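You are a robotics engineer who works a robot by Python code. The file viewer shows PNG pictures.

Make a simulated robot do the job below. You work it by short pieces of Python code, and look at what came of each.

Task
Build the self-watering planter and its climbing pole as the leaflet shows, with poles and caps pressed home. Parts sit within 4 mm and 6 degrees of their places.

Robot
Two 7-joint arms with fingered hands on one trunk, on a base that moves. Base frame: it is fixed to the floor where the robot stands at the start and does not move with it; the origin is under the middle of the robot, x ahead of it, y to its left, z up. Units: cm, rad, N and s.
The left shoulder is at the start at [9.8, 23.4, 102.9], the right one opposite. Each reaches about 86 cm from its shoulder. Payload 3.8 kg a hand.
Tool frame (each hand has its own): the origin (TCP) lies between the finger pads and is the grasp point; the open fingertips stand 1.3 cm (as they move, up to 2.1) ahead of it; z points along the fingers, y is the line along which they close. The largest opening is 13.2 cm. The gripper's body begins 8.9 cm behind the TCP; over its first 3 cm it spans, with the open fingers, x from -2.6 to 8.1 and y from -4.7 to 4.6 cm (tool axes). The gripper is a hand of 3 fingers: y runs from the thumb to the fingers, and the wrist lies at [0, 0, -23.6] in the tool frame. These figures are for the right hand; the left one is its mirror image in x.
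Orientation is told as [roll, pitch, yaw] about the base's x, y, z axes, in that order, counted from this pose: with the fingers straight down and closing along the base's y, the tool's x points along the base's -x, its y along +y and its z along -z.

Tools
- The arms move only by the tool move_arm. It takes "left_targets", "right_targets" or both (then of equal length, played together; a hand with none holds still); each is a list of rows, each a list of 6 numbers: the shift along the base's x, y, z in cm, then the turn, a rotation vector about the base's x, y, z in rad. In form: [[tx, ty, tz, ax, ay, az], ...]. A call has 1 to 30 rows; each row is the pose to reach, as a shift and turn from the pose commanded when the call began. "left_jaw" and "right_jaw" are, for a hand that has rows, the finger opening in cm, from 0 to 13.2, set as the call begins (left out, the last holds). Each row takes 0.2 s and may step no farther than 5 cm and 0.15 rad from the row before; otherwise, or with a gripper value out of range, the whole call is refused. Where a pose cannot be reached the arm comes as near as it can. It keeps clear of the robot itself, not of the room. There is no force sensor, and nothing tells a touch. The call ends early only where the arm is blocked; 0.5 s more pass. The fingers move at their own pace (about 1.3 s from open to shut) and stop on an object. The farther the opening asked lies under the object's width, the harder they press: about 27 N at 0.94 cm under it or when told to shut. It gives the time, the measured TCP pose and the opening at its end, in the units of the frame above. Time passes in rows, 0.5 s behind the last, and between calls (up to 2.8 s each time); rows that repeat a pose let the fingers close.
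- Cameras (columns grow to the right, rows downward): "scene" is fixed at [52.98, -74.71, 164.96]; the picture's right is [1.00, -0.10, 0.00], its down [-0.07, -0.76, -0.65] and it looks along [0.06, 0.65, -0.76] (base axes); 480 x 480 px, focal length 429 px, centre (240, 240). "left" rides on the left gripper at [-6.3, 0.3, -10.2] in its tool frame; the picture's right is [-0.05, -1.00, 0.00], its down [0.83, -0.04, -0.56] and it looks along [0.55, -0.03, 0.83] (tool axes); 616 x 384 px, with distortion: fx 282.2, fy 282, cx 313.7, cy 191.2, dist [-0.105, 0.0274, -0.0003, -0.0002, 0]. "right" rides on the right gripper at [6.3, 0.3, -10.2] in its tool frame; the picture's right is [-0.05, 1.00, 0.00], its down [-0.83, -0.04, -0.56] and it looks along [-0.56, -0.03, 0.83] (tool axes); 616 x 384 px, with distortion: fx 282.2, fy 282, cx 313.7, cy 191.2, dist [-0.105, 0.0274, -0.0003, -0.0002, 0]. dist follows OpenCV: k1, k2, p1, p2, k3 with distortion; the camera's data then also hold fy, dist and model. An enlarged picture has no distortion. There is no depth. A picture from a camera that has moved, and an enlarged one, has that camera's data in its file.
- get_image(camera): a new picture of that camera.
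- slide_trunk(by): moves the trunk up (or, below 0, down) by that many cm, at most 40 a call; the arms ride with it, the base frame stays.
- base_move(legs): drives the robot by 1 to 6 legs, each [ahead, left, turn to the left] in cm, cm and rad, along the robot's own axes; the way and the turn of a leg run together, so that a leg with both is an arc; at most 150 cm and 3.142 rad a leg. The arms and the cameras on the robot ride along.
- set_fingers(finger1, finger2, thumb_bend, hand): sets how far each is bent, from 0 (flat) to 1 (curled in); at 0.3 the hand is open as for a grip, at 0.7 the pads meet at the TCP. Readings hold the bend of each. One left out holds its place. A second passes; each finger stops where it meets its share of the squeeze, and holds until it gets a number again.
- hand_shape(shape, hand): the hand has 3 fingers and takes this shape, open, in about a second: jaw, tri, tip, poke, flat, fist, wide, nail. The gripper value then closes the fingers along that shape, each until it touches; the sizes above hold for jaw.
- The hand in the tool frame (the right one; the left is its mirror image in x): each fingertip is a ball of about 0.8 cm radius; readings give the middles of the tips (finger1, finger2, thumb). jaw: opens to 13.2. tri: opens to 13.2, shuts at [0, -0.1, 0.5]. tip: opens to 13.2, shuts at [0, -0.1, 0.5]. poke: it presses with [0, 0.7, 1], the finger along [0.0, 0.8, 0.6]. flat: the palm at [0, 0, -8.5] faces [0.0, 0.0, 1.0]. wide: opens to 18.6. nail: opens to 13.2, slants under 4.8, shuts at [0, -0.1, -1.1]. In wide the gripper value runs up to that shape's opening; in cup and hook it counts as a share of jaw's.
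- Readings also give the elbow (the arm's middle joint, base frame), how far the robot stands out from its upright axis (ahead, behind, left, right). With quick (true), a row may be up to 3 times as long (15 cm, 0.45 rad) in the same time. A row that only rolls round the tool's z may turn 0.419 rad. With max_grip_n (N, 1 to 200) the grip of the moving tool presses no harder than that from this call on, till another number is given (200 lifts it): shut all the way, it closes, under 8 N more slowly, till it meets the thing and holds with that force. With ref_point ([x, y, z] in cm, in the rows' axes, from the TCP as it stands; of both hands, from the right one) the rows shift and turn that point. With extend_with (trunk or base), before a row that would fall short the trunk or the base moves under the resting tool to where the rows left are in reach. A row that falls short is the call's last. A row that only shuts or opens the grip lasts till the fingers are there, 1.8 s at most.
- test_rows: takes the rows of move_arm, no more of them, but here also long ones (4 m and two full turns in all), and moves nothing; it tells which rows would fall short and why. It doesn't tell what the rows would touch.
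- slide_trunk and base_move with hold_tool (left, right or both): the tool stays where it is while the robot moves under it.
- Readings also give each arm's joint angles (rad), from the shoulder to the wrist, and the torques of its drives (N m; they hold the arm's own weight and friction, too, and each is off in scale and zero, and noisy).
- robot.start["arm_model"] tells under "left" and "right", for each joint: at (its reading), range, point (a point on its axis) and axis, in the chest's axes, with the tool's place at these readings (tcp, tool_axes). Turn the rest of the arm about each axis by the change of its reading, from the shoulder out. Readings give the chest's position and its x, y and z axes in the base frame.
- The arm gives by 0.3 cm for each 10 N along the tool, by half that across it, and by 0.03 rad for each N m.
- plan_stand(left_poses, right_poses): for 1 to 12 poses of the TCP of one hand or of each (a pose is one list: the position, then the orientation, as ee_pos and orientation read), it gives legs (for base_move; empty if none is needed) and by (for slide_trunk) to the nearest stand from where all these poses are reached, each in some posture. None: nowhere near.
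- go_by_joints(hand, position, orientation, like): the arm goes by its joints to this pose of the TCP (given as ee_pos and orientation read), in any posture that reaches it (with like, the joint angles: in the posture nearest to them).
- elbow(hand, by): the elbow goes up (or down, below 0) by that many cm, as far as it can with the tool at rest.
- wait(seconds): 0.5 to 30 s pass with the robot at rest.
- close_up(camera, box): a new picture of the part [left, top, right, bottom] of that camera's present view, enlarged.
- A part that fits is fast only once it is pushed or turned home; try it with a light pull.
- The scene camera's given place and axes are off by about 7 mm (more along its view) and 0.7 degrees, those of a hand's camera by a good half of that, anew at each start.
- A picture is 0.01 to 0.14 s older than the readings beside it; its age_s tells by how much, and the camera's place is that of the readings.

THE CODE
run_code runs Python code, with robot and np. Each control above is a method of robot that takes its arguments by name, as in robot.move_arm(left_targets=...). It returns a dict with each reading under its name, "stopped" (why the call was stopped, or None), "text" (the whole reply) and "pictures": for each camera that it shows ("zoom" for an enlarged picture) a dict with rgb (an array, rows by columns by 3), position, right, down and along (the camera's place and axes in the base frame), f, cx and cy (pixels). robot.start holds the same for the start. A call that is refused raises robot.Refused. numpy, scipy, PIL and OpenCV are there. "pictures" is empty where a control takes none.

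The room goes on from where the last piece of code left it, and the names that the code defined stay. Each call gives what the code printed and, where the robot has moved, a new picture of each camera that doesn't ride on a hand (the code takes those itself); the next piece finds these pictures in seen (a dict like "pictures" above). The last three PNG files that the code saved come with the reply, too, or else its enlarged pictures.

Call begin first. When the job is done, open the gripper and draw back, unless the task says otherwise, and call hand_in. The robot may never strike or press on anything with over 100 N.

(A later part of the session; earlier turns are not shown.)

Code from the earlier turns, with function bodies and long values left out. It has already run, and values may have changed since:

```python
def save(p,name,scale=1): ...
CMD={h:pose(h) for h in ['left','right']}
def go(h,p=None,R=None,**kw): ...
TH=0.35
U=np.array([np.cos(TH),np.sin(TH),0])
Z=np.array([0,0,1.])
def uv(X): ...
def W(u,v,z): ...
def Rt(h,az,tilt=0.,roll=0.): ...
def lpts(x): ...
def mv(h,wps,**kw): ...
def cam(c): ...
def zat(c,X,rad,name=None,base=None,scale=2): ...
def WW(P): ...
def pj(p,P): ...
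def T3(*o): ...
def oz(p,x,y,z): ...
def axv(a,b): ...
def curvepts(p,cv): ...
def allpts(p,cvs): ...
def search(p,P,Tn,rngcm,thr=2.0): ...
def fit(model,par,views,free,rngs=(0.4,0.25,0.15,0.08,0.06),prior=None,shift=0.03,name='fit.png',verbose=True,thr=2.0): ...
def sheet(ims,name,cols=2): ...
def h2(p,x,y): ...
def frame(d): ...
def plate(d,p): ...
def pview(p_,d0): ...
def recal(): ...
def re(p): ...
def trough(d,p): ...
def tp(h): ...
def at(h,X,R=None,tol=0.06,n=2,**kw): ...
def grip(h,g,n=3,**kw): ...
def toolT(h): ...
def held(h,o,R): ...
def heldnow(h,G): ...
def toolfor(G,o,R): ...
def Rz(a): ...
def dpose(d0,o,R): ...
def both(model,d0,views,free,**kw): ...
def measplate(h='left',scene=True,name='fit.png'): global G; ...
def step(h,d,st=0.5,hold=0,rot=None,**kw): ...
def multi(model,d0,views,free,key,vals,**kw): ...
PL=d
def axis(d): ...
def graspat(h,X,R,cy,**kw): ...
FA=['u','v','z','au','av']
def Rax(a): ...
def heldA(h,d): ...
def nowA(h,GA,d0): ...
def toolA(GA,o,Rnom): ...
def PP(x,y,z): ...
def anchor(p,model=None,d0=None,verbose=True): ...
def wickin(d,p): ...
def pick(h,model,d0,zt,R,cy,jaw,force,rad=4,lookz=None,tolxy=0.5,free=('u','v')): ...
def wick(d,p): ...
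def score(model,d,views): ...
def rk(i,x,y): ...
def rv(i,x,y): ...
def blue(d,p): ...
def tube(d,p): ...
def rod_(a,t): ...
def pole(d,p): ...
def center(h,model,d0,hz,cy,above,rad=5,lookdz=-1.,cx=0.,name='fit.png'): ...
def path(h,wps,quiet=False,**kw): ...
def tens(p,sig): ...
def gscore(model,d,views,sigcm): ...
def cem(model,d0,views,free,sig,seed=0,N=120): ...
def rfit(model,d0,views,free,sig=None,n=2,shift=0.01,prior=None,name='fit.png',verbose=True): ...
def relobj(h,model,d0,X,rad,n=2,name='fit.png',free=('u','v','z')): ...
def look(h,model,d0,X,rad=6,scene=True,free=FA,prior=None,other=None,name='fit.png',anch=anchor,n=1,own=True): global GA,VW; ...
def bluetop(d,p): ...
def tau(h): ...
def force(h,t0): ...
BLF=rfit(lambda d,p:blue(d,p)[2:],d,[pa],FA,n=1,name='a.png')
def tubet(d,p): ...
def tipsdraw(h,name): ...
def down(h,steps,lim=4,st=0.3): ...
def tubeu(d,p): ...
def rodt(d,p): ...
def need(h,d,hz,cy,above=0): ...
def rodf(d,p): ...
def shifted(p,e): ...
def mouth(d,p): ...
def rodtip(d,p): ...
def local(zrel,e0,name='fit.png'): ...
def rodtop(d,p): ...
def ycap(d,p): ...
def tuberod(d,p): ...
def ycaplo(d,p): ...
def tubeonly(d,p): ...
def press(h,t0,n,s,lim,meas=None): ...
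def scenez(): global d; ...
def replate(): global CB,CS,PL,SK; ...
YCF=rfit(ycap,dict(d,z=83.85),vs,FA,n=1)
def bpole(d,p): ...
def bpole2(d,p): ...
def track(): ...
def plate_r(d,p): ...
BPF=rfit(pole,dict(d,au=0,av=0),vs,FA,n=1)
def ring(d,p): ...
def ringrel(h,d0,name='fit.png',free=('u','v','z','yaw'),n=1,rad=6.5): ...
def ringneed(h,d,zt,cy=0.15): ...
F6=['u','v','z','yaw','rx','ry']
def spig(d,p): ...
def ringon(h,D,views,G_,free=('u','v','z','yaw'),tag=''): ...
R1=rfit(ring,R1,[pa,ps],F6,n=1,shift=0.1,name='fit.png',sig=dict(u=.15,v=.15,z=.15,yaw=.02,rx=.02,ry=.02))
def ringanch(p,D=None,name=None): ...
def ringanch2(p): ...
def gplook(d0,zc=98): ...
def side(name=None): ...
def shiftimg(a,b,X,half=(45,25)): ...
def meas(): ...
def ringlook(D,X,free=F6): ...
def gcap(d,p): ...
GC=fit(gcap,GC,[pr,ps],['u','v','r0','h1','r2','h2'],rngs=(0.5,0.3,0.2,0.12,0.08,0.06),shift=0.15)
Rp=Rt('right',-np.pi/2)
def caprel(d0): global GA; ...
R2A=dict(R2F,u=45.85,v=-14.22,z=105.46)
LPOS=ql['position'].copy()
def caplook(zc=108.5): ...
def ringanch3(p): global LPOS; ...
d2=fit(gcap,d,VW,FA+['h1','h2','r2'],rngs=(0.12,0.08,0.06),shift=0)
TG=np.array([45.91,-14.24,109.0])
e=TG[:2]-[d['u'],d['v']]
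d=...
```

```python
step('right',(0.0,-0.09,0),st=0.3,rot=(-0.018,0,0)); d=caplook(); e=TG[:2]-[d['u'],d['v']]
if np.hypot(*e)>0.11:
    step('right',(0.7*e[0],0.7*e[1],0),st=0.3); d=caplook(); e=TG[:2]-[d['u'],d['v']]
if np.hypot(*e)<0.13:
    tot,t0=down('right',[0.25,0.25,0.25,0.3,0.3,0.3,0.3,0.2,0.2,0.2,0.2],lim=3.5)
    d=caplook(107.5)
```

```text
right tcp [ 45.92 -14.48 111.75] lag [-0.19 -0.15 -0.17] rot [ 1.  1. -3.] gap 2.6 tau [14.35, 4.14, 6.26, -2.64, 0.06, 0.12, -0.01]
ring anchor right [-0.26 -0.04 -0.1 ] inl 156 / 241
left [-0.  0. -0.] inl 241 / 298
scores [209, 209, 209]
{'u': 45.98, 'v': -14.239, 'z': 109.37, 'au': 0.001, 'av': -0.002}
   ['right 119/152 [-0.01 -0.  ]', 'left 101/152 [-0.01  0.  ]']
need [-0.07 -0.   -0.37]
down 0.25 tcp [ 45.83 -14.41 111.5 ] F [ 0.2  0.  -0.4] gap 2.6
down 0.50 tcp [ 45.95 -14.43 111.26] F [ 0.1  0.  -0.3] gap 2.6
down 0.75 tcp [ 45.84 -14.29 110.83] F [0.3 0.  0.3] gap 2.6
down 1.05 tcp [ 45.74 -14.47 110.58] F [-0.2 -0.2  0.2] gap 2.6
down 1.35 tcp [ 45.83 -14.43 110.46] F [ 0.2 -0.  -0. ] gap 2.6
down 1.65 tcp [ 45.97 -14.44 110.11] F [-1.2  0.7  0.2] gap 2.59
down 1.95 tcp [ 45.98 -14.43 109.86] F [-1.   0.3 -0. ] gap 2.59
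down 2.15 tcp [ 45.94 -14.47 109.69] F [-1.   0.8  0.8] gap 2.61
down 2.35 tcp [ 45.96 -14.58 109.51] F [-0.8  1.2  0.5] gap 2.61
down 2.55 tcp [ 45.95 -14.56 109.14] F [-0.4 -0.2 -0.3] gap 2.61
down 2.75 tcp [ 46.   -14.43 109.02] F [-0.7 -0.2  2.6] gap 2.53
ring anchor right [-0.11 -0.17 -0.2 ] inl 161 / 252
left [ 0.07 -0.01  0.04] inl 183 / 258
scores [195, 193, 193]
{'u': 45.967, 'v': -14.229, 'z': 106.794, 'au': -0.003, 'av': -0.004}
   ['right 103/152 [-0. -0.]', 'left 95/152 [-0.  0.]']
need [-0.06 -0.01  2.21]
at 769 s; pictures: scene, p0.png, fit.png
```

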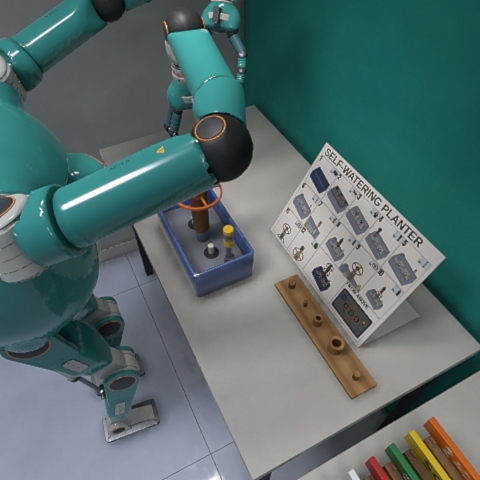

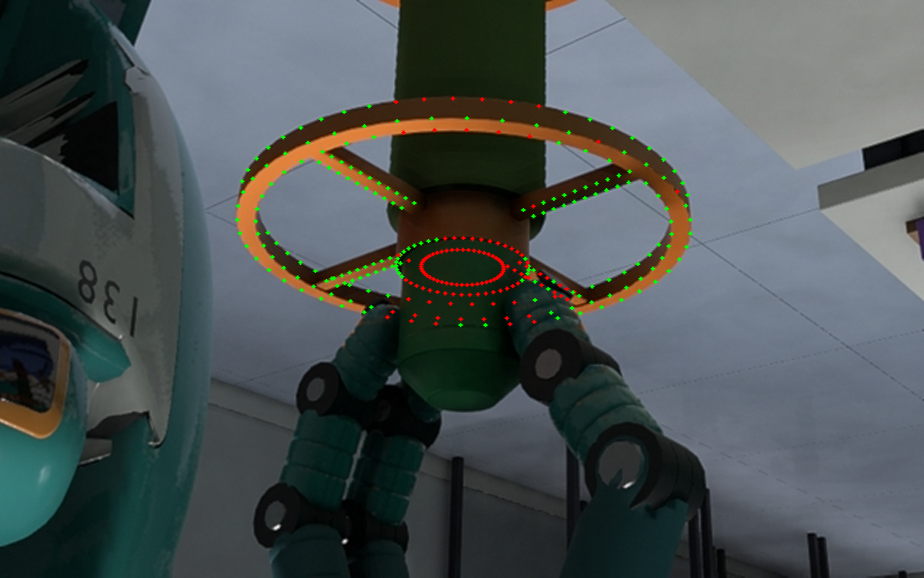

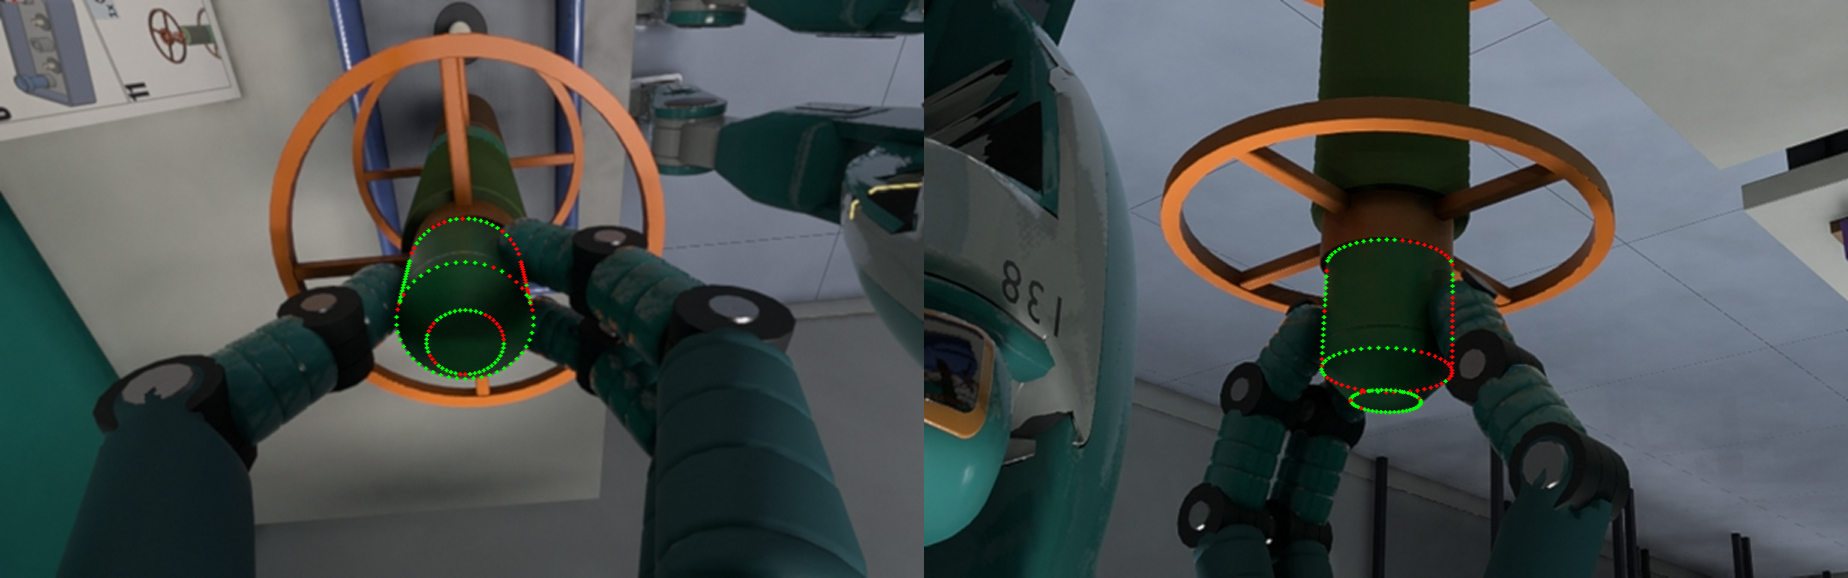

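```python
step('right',(-0.08,0,0),st=0.3,max_grip_n=200)
grip('right',0,n=3,max_grip_n=200)
BL=cam('left')
def side(name=None):
    p=zat('left',(45.9,-14.2,107),5,base=BL); q=dict(p); q['position']=LPOS.copy()
    if name: save(q,name,2)
    return q
S0=side('a.png')
def meas():
    s=side(); return 'cap',shiftimg(S0,s,(45.9+0.7,-14.2+0.8,110.1),(45,25)),'ring',shiftimg(S0,s,(45.9+3.9,-14.2+4.4,105.7),(120,22))
print(force('right',t0))
press('right',t0,8,0.2,22,meas)
S1=side('b.png')
```

```text
right tcp [ 45.94 -14.42 109.01] lag [-0.08 -0.08 -0.16] rot [-0. -3. -4.] gap 2.55 tau [13.36, 3.51, 5.75, -1.48, 0.24, 0.02, 0.03]
gap 2.55 tips [[1.25, 1.63, 0.46], [-1.26, 2.02, 0.46], [0.01, -2.17, 0.39]] tcp [ 45.93 -14.41 109.01] 
[ 0.7 -0.4  2.2]
Traceback (most recent call last):
  File "code174", line 12, in <module>
    press('right',t0,8,0.2,22,meas)
    ~~~~~^^^^^^^^^^^^^^^^^^^^^^^^^^
  File "code99", line 6, in press
    r=go(h,CMD[h][0]-s*Z,step=0.2,quiet=True); F=force(h,t0); print('press %.2f'%((i+1)*s),'tcp',tp(h),'F',F,'gap',r[h+'_finger_gap'],'' if meas is None else meas())
                                                                                                                                                              ~~~~^^
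  File "code174", line 10, in meas
    s=side(); return 'cap',shiftimg(S0,s,(45.9+0.7,-14.2+0.8,110.1),(45,25)),'ring',shiftimg(S0,s,(45.9+3.9,-14.2+4.4,105.7),(120,22))
                                                                                    ~~~~~~~~^^^^^^^^^^^^^^^^^^^^^^^^^^^^^^^^^^^^^^^^^^
  File "code144", line 11, in shiftimg
    r=cv2.matchTemplate(B,A,cv2.TM_CCOEFF_NORMED); j,i=np.unravel_index(r.argmax(),r.shape)
cv2.error: OpenCV(4.12.0) /io/opencv/modules/imgproc/src/templmatch.cpp:1179: error: (-215:Assertion failed) _img.size().height <= _templ.size().height && _img.size().width <= _templ.size().width in function 'matchTemplate'
at 772 s; pictures: scene, a.png
```

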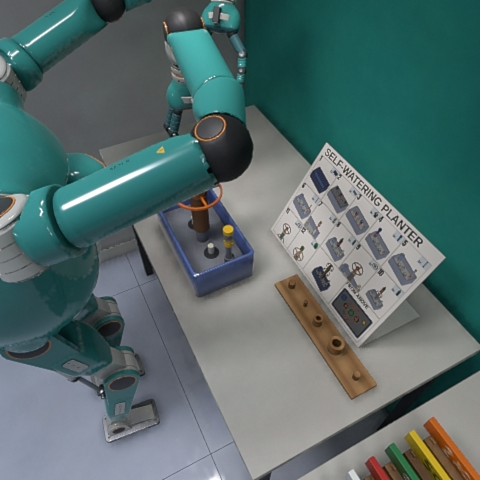

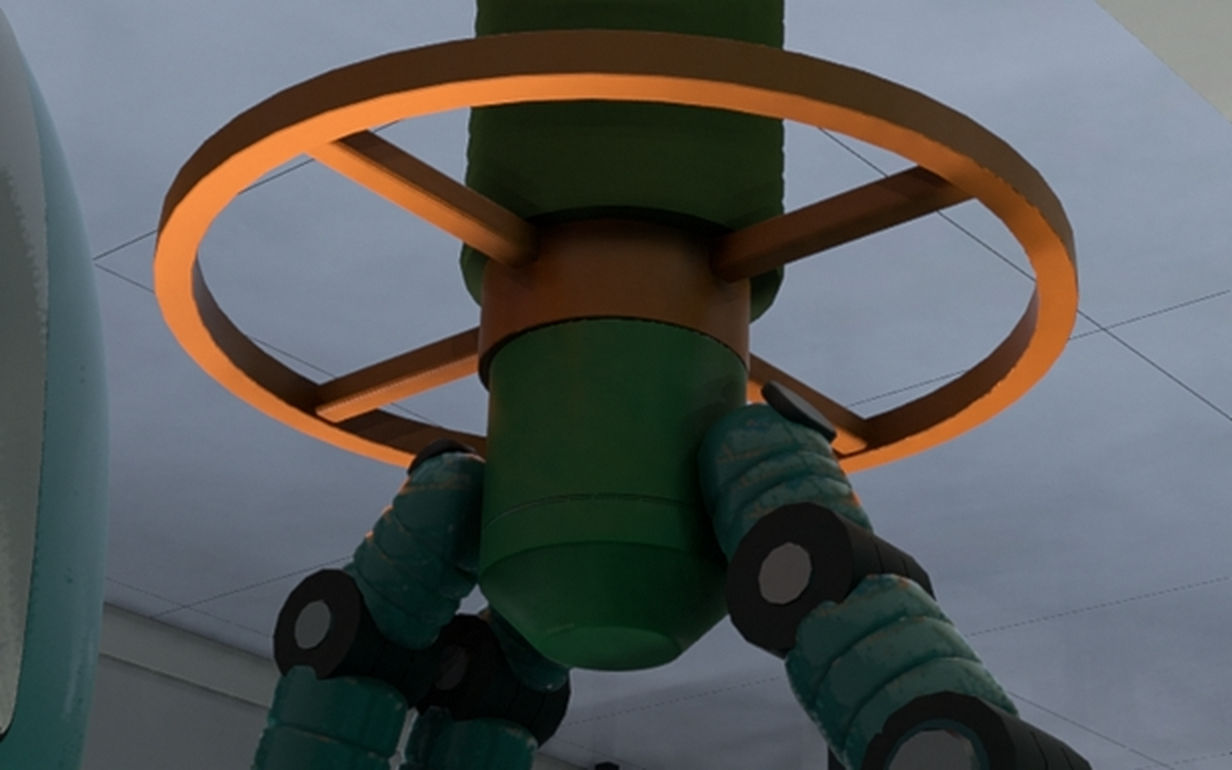

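```python
def meas():
    s=side(); return 'cap',shiftimg(S0,s,(45.9,-14.2,110.55),(35,20)),'ring',shiftimg(S0,s,(45.9+4.5,-14.2+0.1,105.7),(50,30))
print(force('right',t0),meas())
press('right',t0,7,0.2,22,meas)
S1=side('b.png')
```

```text
[ 0.4 -0.4  4.7] ('cap', array([0.02, 0.01, 1.  ]), 'ring', array([0.02, 0.  , 1.  ]))
press 0.20 tcp [ 45.87 -14.46 109.01] F [ 1.  -0.3  9.4] gap 2.55 ('cap', array([0.01, 0.01, 1.  ]), 'ring', array([0.02, 0.  , 1.  ]))
press 0.40 tcp [ 45.88 -14.46 108.95] F [ 1.2 -1.1 14.5] gap 2.57 ('cap', array([0.03, 0.  , 1.  ]), 'ring', array([ 0.02, -0.  ,  1.  ]))
press 0.60 tcp [ 45.83 -14.41 109.03] F [ 1.4 -1.5 18. ] gap 2.58 ('cap', array([ 0.03, -0.02,  1.  ]), 'ring', array([ 0.03, -0.03,  1.  ]))
press 0.80 tcp [ 45.79 -14.42 108.99] F [ 2.8 -2.2 19.4] gap 2.74 ('cap', array([-0.01, -0.03,  0.99]), 'ring', array([-0.01, -0.03,  1.  ]))
press 1.00 tcp [ 45.91 -14.49 108.85] F [ 2.8 -2.4 20.7] gap 2.75 ('cap', array([-0.01, -0.03,  0.99]), 'ring', array([-0.  , -0.03,  1.  ]))
press 1.20 tcp [ 45.94 -14.49 108.81] F [ 1.6 -1.9 24.9] gap 2.78 ('cap', array([ 0.02, -0.03,  0.99]), 'ring', array([ 0.05, -0.04,  1.  ]))
at 779 s; pictures: scene, b.png
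```

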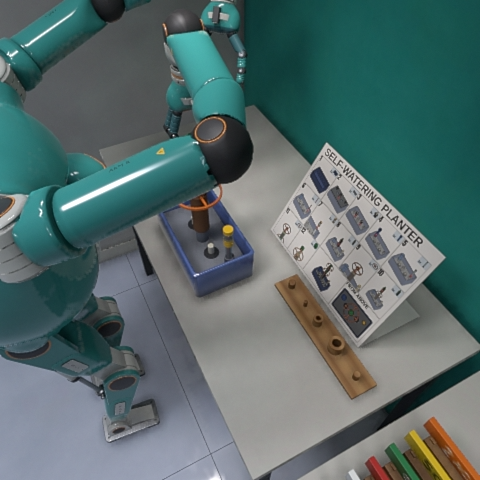

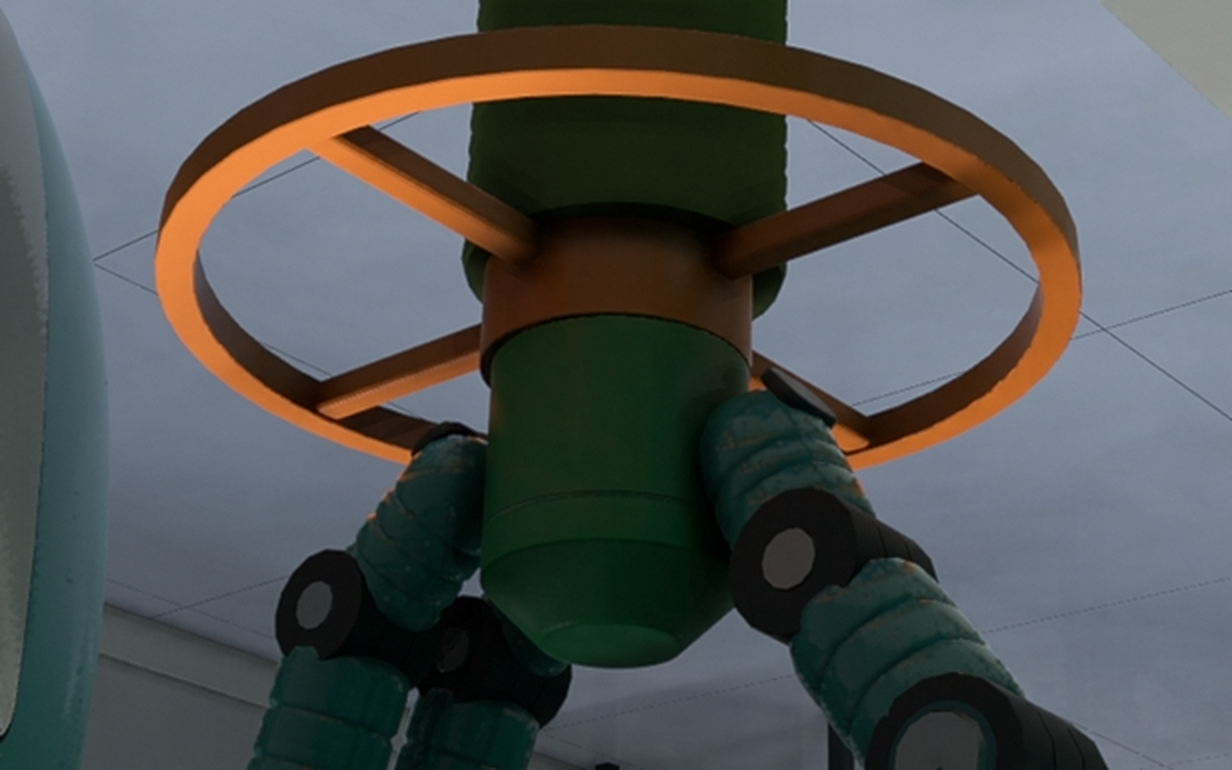

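```python
for s in (0.6,0.5,0.25,0.2,0.15,0.15):
    go('right',CMD['right'][0]+s*Z,step=0.2,quiet=True); m=meas(); print('up',s,tp('right'),force('right',t0),m)
    if m[1][1]>0.15: break
S2=side('b.png')
```

```text
up 0.6 [ 45.91 -14.5  108.87] [ 3.1 -1.8 15.7] ('cap', array([-0.01, -0.07,  0.99]), 'ring', array([ 0.  , -0.07,  1.  ]))
up 0.5 [ 45.84 -14.49 109.  ] [ 2.4 -1.1  6.7] ('cap', array([-0.03, -0.05,  1.  ]), 'ring', array([-0.03, -0.05,  1.  ]))
up 0.25 [ 45.78 -14.35 108.96] [ 1.6 -1.1  3.1] ('cap', array([-0.08,  0.03,  0.99]), 'ring', array([-0.09,  0.  ,  1.  ]))
up 0.2 [ 45.82 -14.4  109.11] [ 0.3 -0.6 -2. ] ('cap', array([-0.1 ,  0.01,  0.99]), 'ring', array([-0.1 , -0.05,  1.  ]))
up 0.15 [ 45.83 -14.41 109.12] [ 0.1 -0.2 -3.3] ('cap', array([-0.07,  0.03,  0.99]), 'ring', array([-0.1 , -0.03,  1.  ]))
up 0.15 [ 45.83 -14.48 109.18] [ 0.4  0.2 -3.4] ('cap', array([-0.16,  0.13,  0.99]), 'ring', array([-0.17,  0.08,  1.  ]))
at 787 s; pictures: scene, b.png
```

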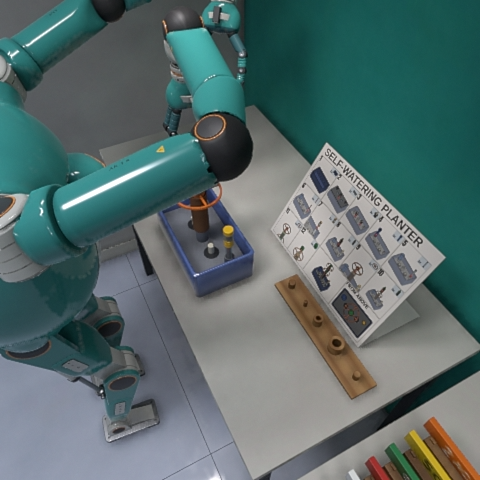

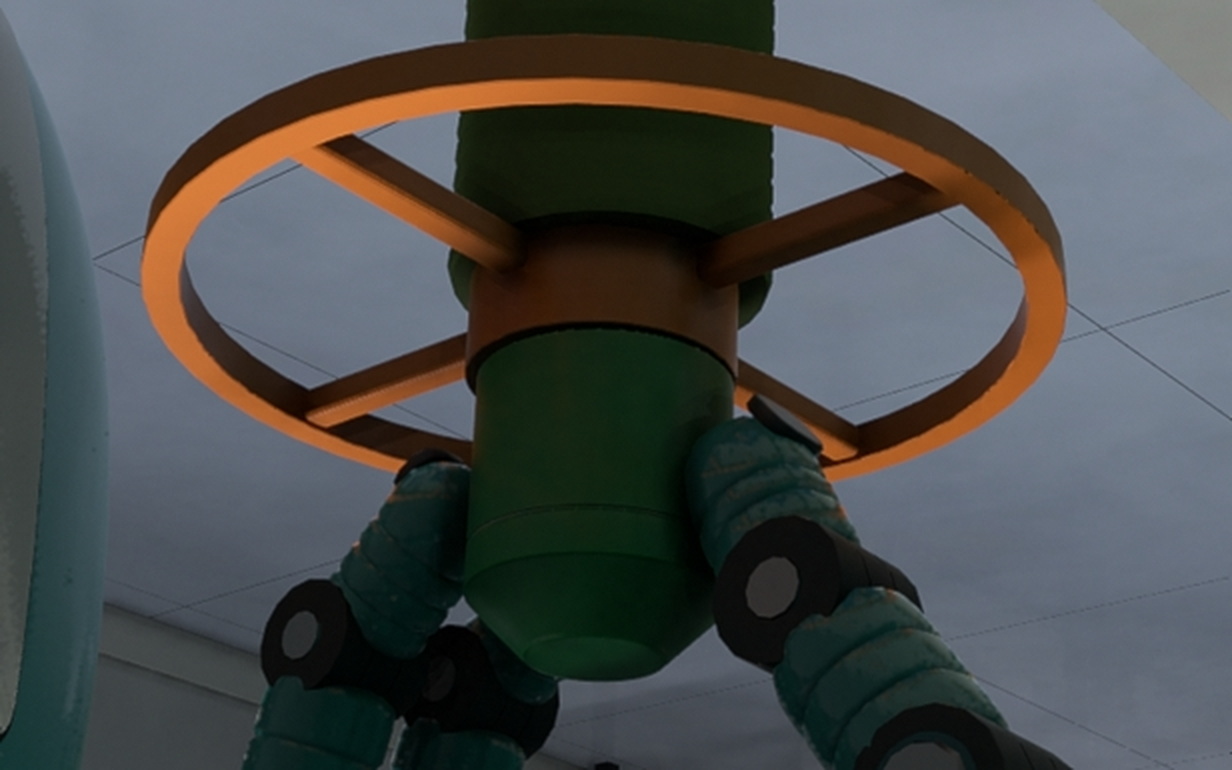

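```python
press('right',t0,8,0.2,16,meas)
for s in (0.45,0.3):
    go('right',CMD['right'][0]+s*Z,step=0.2,quiet=True); F=force('right',t0); print(F,meas())
    if F[2]<4: break
grip('right',5.6,n=8)
print(meas())
step('right',(0,0,2),st=0.5); step('right',(0,0,4.5),st=1.0)
print(meas())
S3=side('b.png')
```

```text
press 0.20 tcp [ 45.86 -14.44 109.12] F [-0.2 -0.5 -3.6] gap 2.69 ('cap', array([-0.05,  0.05,  1.  ]), 'ring', array([-0.05, -0.02,  1.  ]))
press 0.40 tcp [ 45.85 -14.41 108.99] F [ 0.9 -0.7  2. ] gap 2.7 ('cap', array([-0.06,  0.07,  0.99]), 'ring', array([-0.06,  0.01,  1.  ]))
press 0.60 tcp [ 45.86 -14.42 108.96] F [ 0.5 -0.9  6.5] gap 2.73 ('cap', array([-0.04,  0.06,  0.99]), 'ring', array([-0.06, -0.01,  1.  ]))
press 0.80 tcp [ 45.86 -14.42 108.94] F [ 0.7 -1.   8.2] gap 2.73 ('cap', array([-0.04,  0.04,  0.99]), 'ring', array([-0.05, -0.02,  1.  ]))
press 1.00 tcp [ 45.73 -14.38 108.97] F [ 1.1 -0.  11.8] gap 2.74 ('cap', array([-0.01,  0.05,  0.99]), 'ring', array([-0.04,  0.  ,  1.  ]))
press 1.20 tcp [ 45.74 -14.35 108.93] F [ 1.1 -1.3 16.8] gap 2.76 ('cap', array([-0.01,  0.03,  0.99]), 'ring', array([-0.05, -0.03,  1.  ]))
[ 2.4 -0.9  8.7] ('cap', array([-0.06, -0.  ,  0.99]), 'ring', array([-0.09, -0.05,  1.  ]))
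[ 0.8 -0.2  4.3] ('cap', array([-0.03, -0.  ,  1.  ]), 'ring', array([-0.07, -0.05,  1.  ]))
gap 5.52 tips [[1.2, 3.64, 0.56], [-1.27, 3.43, 0.52], [0.0, -3.72, 0.44]] tcp [ 45.87 -14.49 108.86] 
('cap', array([0.04, 0.02, 0.79]), 'ring', array([-0.06, -0.03,  0.99]))
right tcp [ 45.82 -14.4  110.93] lag [-0.21 -0.07 -0.24] rot [-2. -0. -4.] gap 5.52 tau [13.95, 4.21, 6.24, -2.15, 0.08, 0.09, -0.01]
right tcp [ 45.79 -14.51 115.41] lag [-0.23 -0.18 -0.26] rot [-2. -0. -4.] gap 5.52 tau [14.61, 4.27, 6.16, -2.61, 0.07, 0.13, 0.02]
('cap', array([0.05, 0.03, 0.78]), 'ring', array([-0.06, -0.03,  0.98]))
at 803 s; pictures: scene, b.png
```

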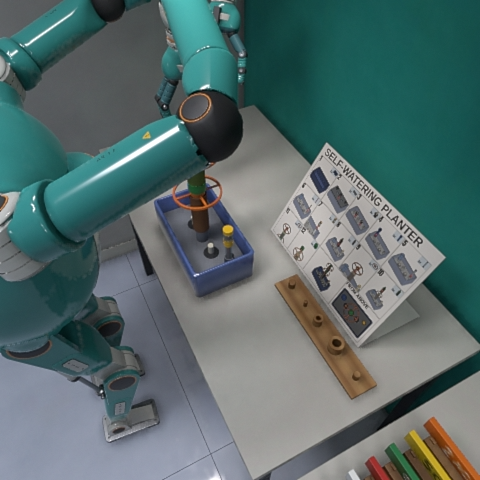

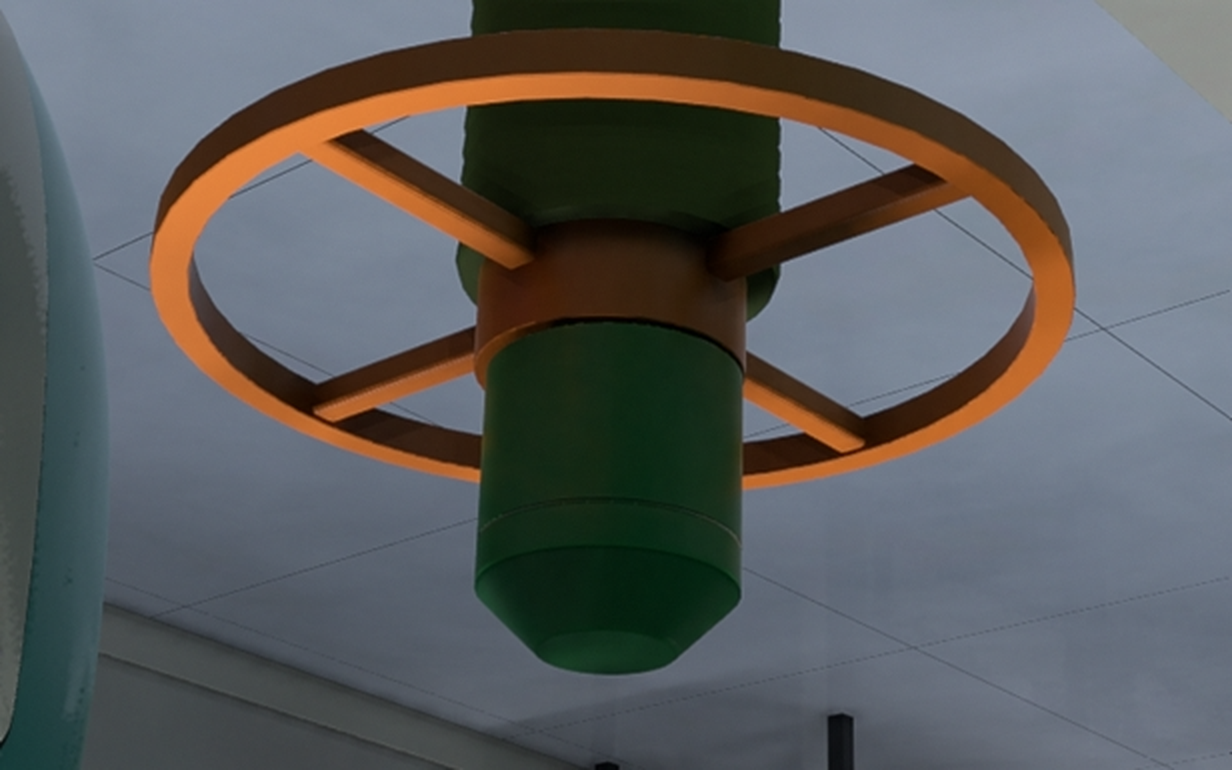

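```python
step('right',(0,0,1.5),st=1.0)
at('right',(45,-42,117),Rp,n=0)
at('right',(34,-62,104),Rt('right',-1.2),n=0,jaw=8)
ps=zat('scene',(46,-14.3,90),23); save(ps,'a.png',2)
ps2=zat('scene',(46,-14.3,80),15); save(ps2,'b.png',2)
pl=cam('left'); save(pl,'c.png',2)
```

```text
right tcp [ 45.7  -14.54 116.95] lag [-0.32 -0.21 -0.22] rot [-2. -0. -4.] gap 5.52 tau [13.19, 4.54, 6.25, -3.07, 0.08, 0.09, 0.02]
right at [ 44.71 -42.22 117.13] rot err [ 0.  6. -4.] gap 5.52 elbow [ 26.73 -63.57 130.66] q [ 1.9   1.47 -1.12  1.9  -1.09  1.87  0.96]
right at [ 34.65 -61.71 103.71] rot err [ 9. -3.  3.] gap 7.89 elbow [  5.47 -68.09 129.36] q [ 1.56  2.17 -1.37  2.14 -1.23  1.46 -0.07]
at 810 s; pictures: scene, a.png, b.png, c.png
```

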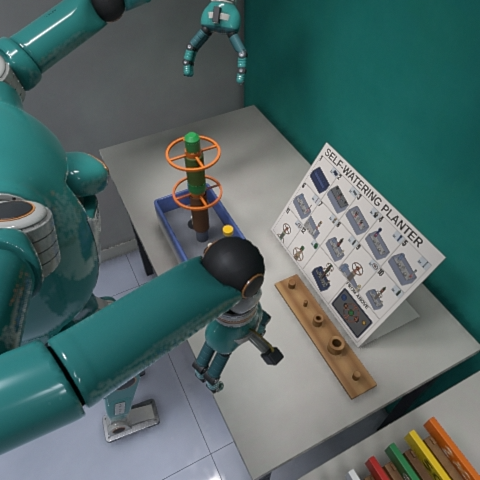

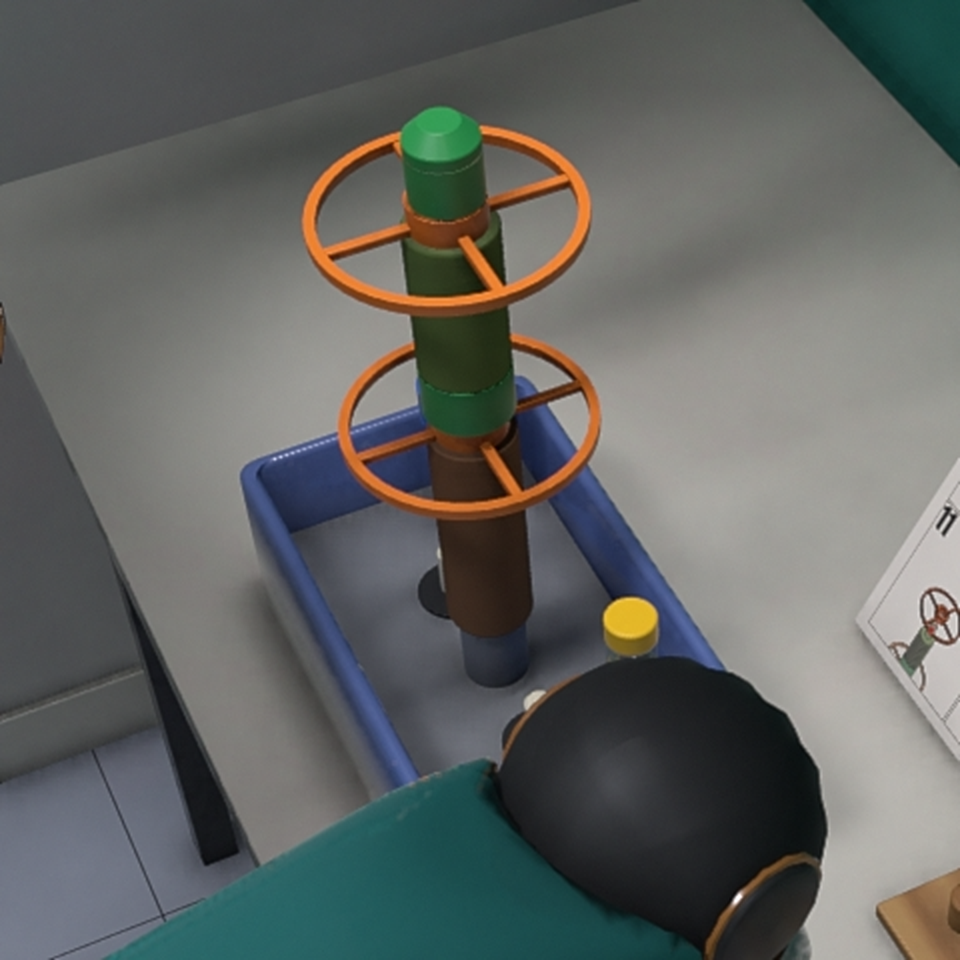

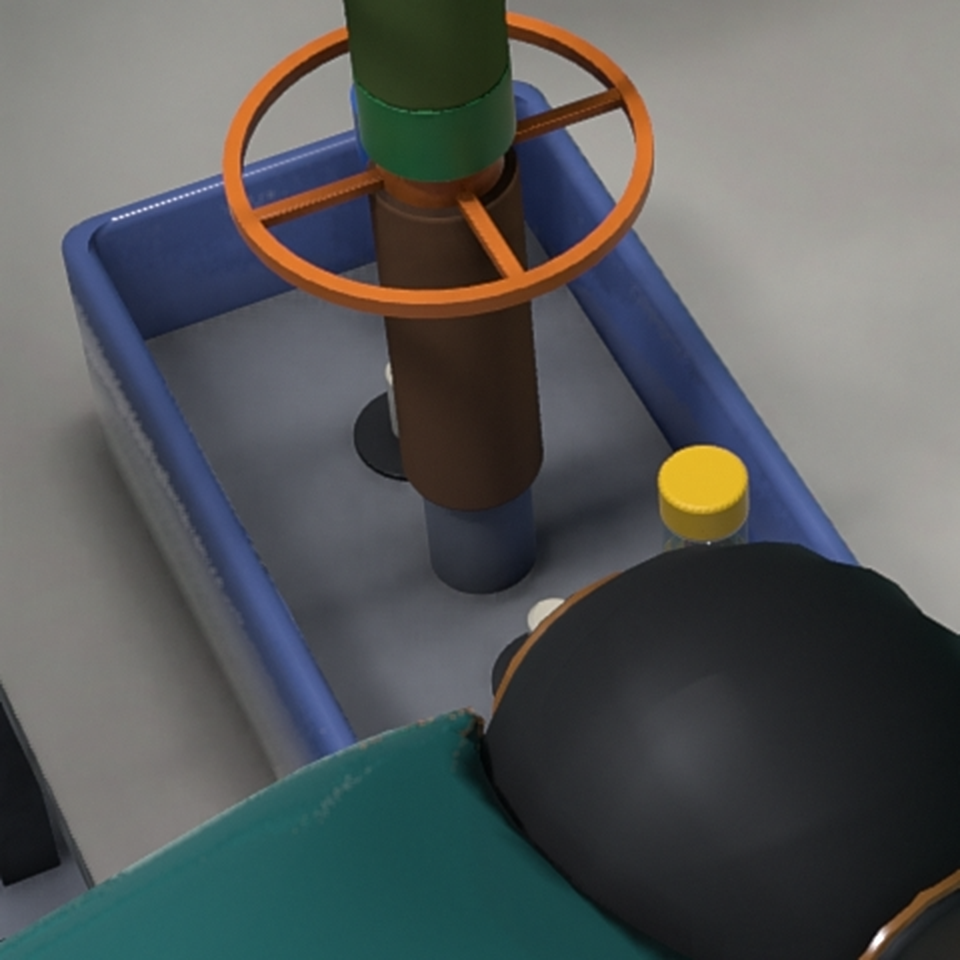

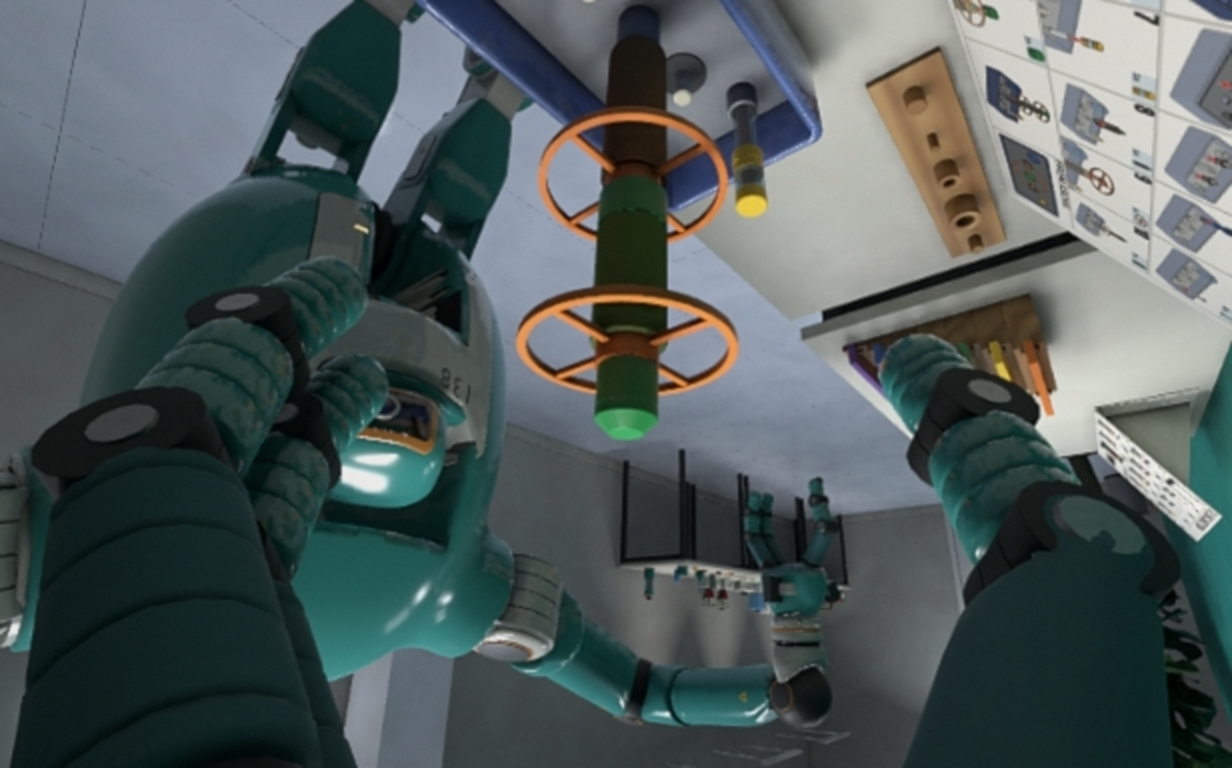

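```python
at('left',(58,10,108),Rt('left',0.9,-0.2),n=0,jaw=12)
at('left',(57,9,97),Rt('left',1.0,-0.1),n=0)
at('right',(46,-52,96),Rt('right',-1.5,-0.25),n=0,jaw=12)
pl=zat('left',(46.5,-10,81),13); pr=zat('right',(46.5,-19,82),13); ps=zat('scene',(46,-14.3,88),23)
save(pl,'a.png',2); save(pr,'b.png',2); save(ps,'c.png',2)
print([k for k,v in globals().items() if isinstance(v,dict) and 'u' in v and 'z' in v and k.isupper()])
```

```text
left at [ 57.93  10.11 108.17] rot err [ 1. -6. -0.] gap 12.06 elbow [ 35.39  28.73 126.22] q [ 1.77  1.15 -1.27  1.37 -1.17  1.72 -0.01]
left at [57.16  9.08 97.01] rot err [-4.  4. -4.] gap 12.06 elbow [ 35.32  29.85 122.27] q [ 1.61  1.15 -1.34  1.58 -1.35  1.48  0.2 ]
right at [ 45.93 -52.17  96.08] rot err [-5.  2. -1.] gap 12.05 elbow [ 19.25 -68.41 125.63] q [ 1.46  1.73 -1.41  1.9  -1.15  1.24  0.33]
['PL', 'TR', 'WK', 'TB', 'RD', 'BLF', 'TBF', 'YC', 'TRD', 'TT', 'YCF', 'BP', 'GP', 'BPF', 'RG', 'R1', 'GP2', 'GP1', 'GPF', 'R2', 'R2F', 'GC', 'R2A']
at 816 s; pictures: scene, a.png, b.png, c.png
```

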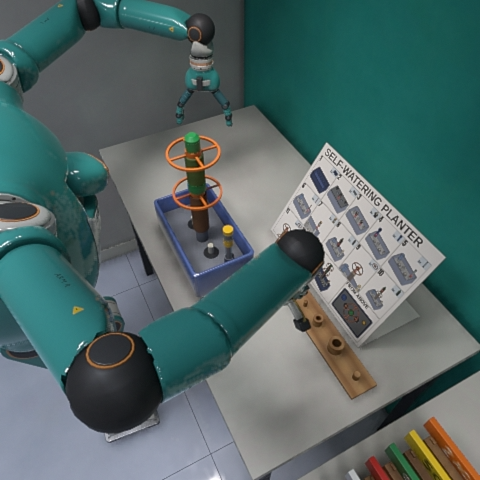

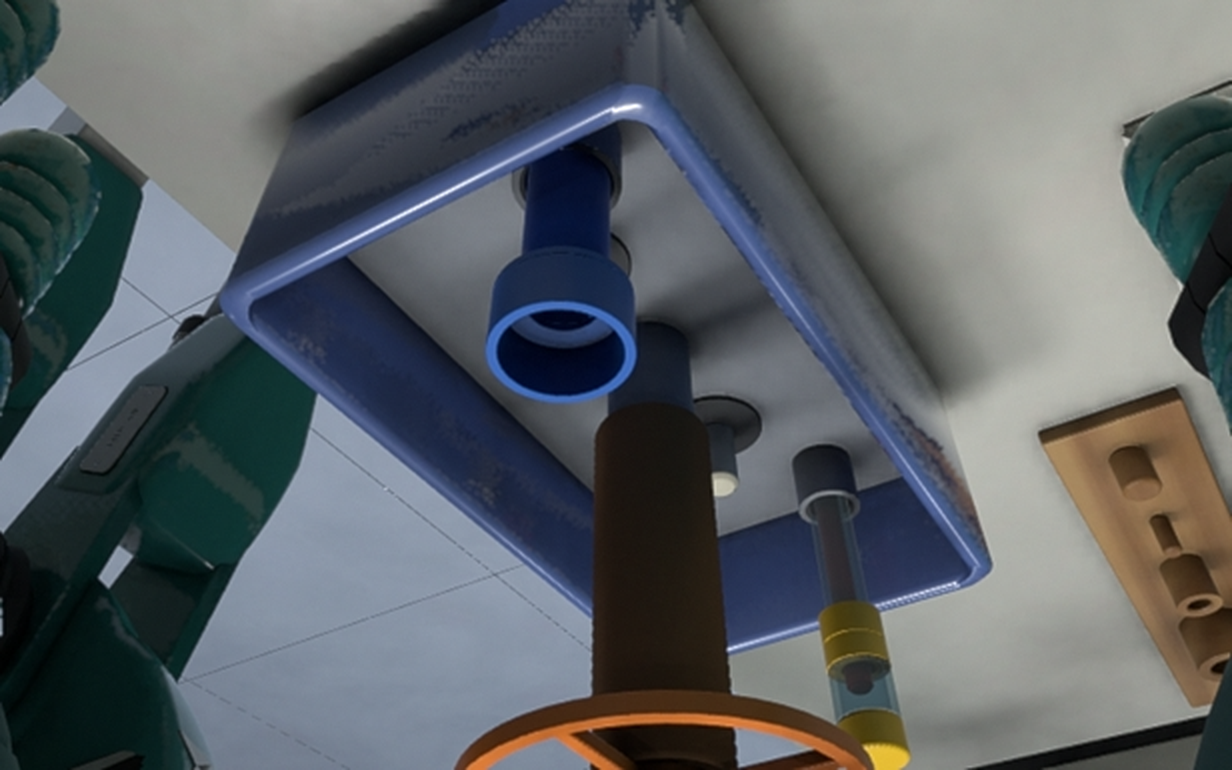

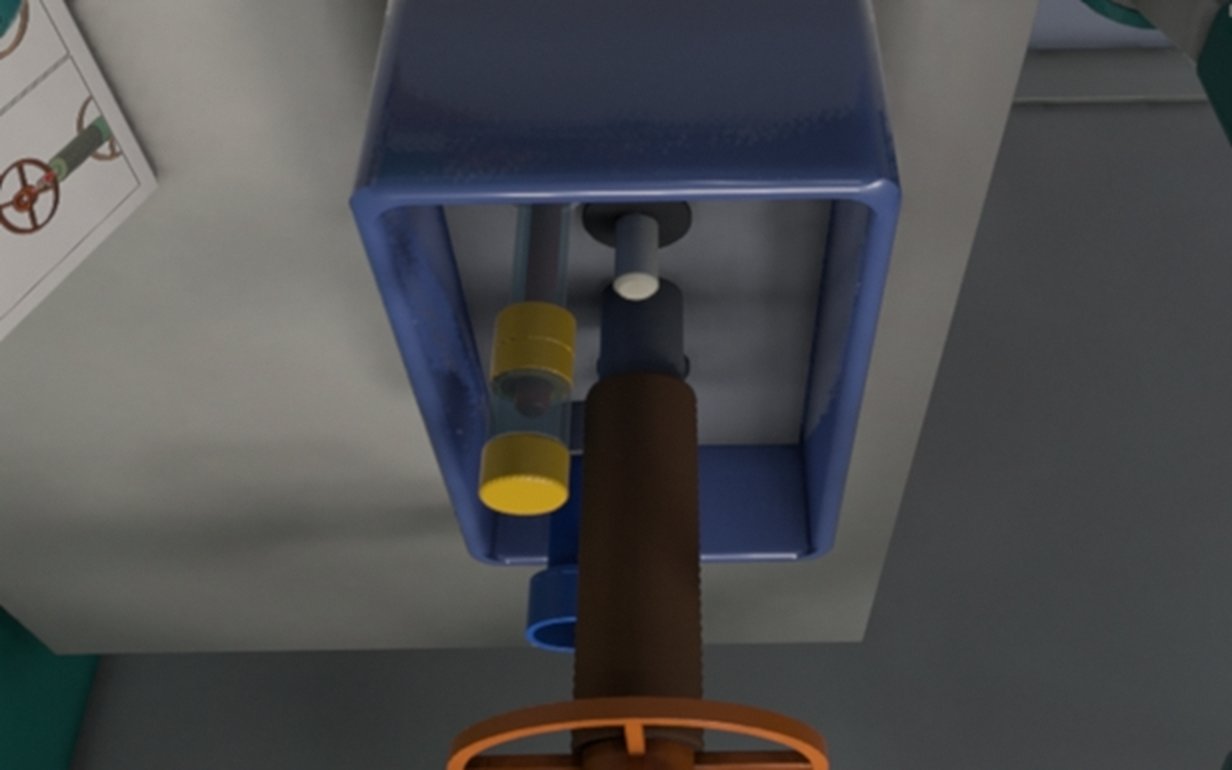

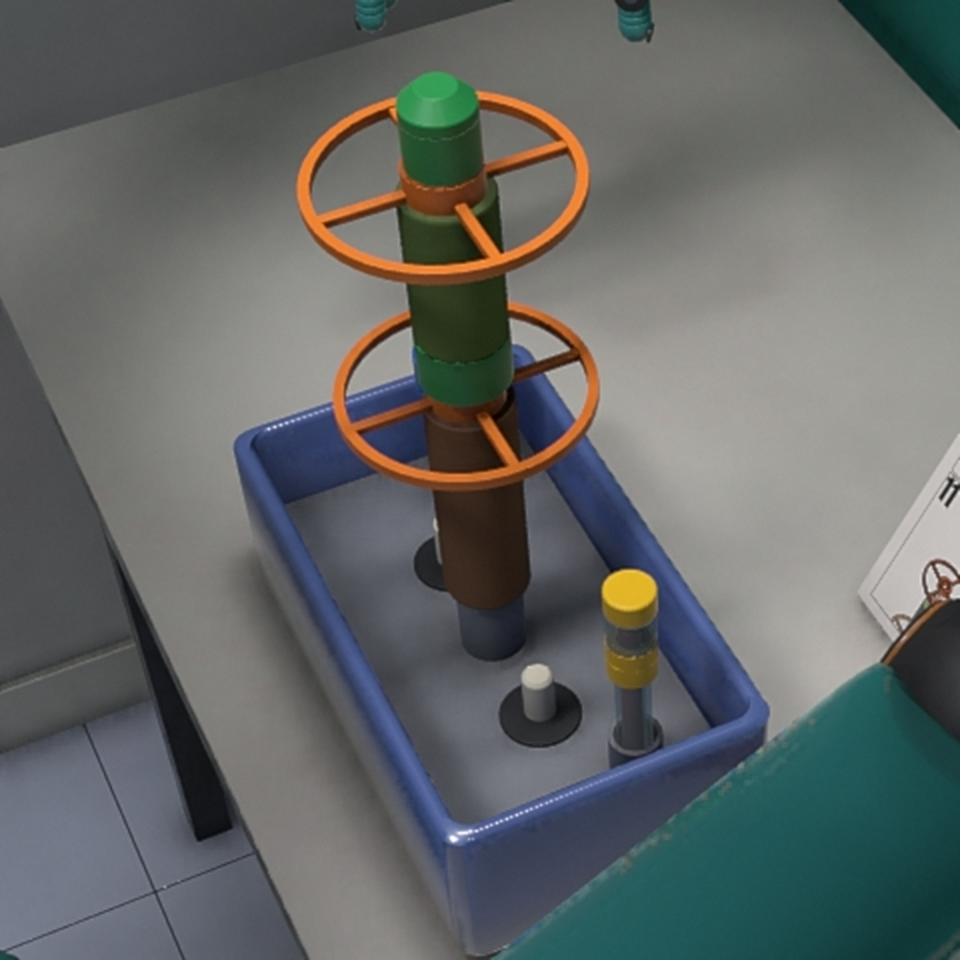

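```python
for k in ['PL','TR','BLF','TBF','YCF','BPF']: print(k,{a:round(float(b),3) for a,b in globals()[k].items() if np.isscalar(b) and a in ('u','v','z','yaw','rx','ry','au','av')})
def panch(p):
    d=fit(bpole,BPF,[p],['u','v','z'],rngs=(0.35,0.2,0.12,0.08,0.06),shift=0,thr=1.0,prior=dict(u=.1,v=.1,z=.1),name=None,verbose=False)
    e=np.array([d[k]-BPF[k] for k in 'uvz']); print(p['cam'],e); q=dict(p); q['position']=p['position']-W(*e); return q
V=[panch(pl),panch(pr),ps]
print('plate'); a=fit(plate,PL,V,F6,rngs=(0.2,0.12,0.08,0.06),shift=0.05,thr=1.0,name='a.png')
print('blue'); a=fit(blue,BLF,V[:2],FA,rngs=(0.25,0.15,0.08,0.06),shift=0.05,name='b.png')
print('ycap'); a=fit(ycap,YCF,V,FA,rngs=(0.25,0.15,0.08,0.06),shift=0.05,name='c.png')
ps3=zat('scene',(45.9,-14.2,102),13)
print('rings'); a=fit(ring,R1,[ps3],['u','v','yaw'],rngs=(0.25,0.15,0.08,0.06),shift=0,name=None); a=fit(ring,R2A,[ps3],['u','v','yaw'],rngs=(0.25,0.15,0.08,0.06),shift=0,name=None)
print('cap'); a=fit(gcap,dict(GC,u=45.9,v=-14.2,z=106.85,au=0,av=0),[ps3],['u','v'],rngs=(0.25,0.15,0.08,0.06),shift=0,name=None)
```

```text
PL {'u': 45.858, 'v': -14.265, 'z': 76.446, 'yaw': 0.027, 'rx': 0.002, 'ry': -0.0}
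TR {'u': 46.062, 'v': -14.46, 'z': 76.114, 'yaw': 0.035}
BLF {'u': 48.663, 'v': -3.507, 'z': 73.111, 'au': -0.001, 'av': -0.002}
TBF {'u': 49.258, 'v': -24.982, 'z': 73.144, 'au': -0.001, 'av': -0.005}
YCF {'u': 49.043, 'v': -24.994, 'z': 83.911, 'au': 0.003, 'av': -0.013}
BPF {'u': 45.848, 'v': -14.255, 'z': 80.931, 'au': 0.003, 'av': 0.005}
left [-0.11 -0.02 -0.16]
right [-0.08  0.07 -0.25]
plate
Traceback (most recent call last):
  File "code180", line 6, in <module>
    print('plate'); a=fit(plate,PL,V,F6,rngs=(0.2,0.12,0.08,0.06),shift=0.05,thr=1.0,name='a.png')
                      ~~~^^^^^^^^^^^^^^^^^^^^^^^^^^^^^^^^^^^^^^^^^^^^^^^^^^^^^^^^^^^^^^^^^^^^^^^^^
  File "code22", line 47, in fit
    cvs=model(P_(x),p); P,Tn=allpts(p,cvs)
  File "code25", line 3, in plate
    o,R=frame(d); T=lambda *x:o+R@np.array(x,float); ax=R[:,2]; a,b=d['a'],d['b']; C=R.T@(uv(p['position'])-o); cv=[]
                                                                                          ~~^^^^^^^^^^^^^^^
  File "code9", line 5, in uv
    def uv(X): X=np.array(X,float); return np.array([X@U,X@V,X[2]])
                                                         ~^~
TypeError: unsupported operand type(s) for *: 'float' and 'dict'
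at 816 s; pictures: none, as the robot has not moved
```

```python
VS=V; V=np.array([-np.sin(TH),np.cos(TH),0.]); print(U,V,uv(W(1,2,3)))
print('plate'); a=fit(plate,PL,VS,F6,rngs=(0.2,0.12,0.08,0.06),shift=0.05,thr=1.0,name='a.png')
print('blue'); a=fit(blue,BLF,VS[:2],FA,rngs=(0.25,0.15,0.08,0.06),shift=0.05,name='b.png')
print('ycap'); a=fit(ycap,YCF,VS,FA,rngs=(0.25,0.15,0.08,0.06),shift=0.05,name='c.png')
ps3=zat('scene',(45.9,-14.2,102),13)
print('rings'); a=fit(ring,R1,[ps3],['u','v','yaw'],rngs=(0.25,0.15,0.08,0.06),shift=0,name=None); a=fit(ring,R2A,[ps3],['u','v','yaw'],rngs=(0.25,0.15,0.08,0.06),shift=0,name=None)
print('cap'); a=fit(gcap,dict(GC,u=45.9,v=-14.2,z=106.85,au=0,av=0),[ps3],['u','v'],rngs=(0.25,0.15,0.08,0.06),shift=0,name=None)
```

```text
[0.94 0.34 0.  ] [-0.34  0.94  0.  ] [1. 2. 3.]
plate
{'u': 45.873, 'v': -14.201, 'z': 76.473, 'yaw': 0.032, 'rx': 0.0, 'ry': -0.001}
   ['left 230/664 [0.02 0.  ]', 'right 169/664 [ 0.01 -0.08]', 'scene 176/664 [0.02 0.04]']
blue
{'u': 48.586, 'v': -3.4, 'z': 73.154, 'au': -0.001, 'av': 0.002}
   ['left 162/208 [0.01 0.  ]', 'right 48/208 [ 0.02 -0.05]']
ycap
{'u': 49.135, 'v': -25.197, 'z': 84.001, 'au': 0.002, 'av': 0.025}
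   ['left 76/160 [-0.03 -0.01]', 'right 90/160 [-0.01 -0.06]', 'scene 109/160 [-0.   -0.06]']
rings
{'u': 45.847, 'v': -14.196, 'yaw': 0.03}
   ['scene 146/320 [0. 0.]']
{'u': 45.832, 'v': -14.211, 'yaw': 0.03}
   ['scene 175/320 [-0.  0.]']
cap
{'u': 45.904, 'v': -14.236}
   ['scene 103/152 [0. 0.]']
at 816 s; pictures: a.png, b.png, c.png
```

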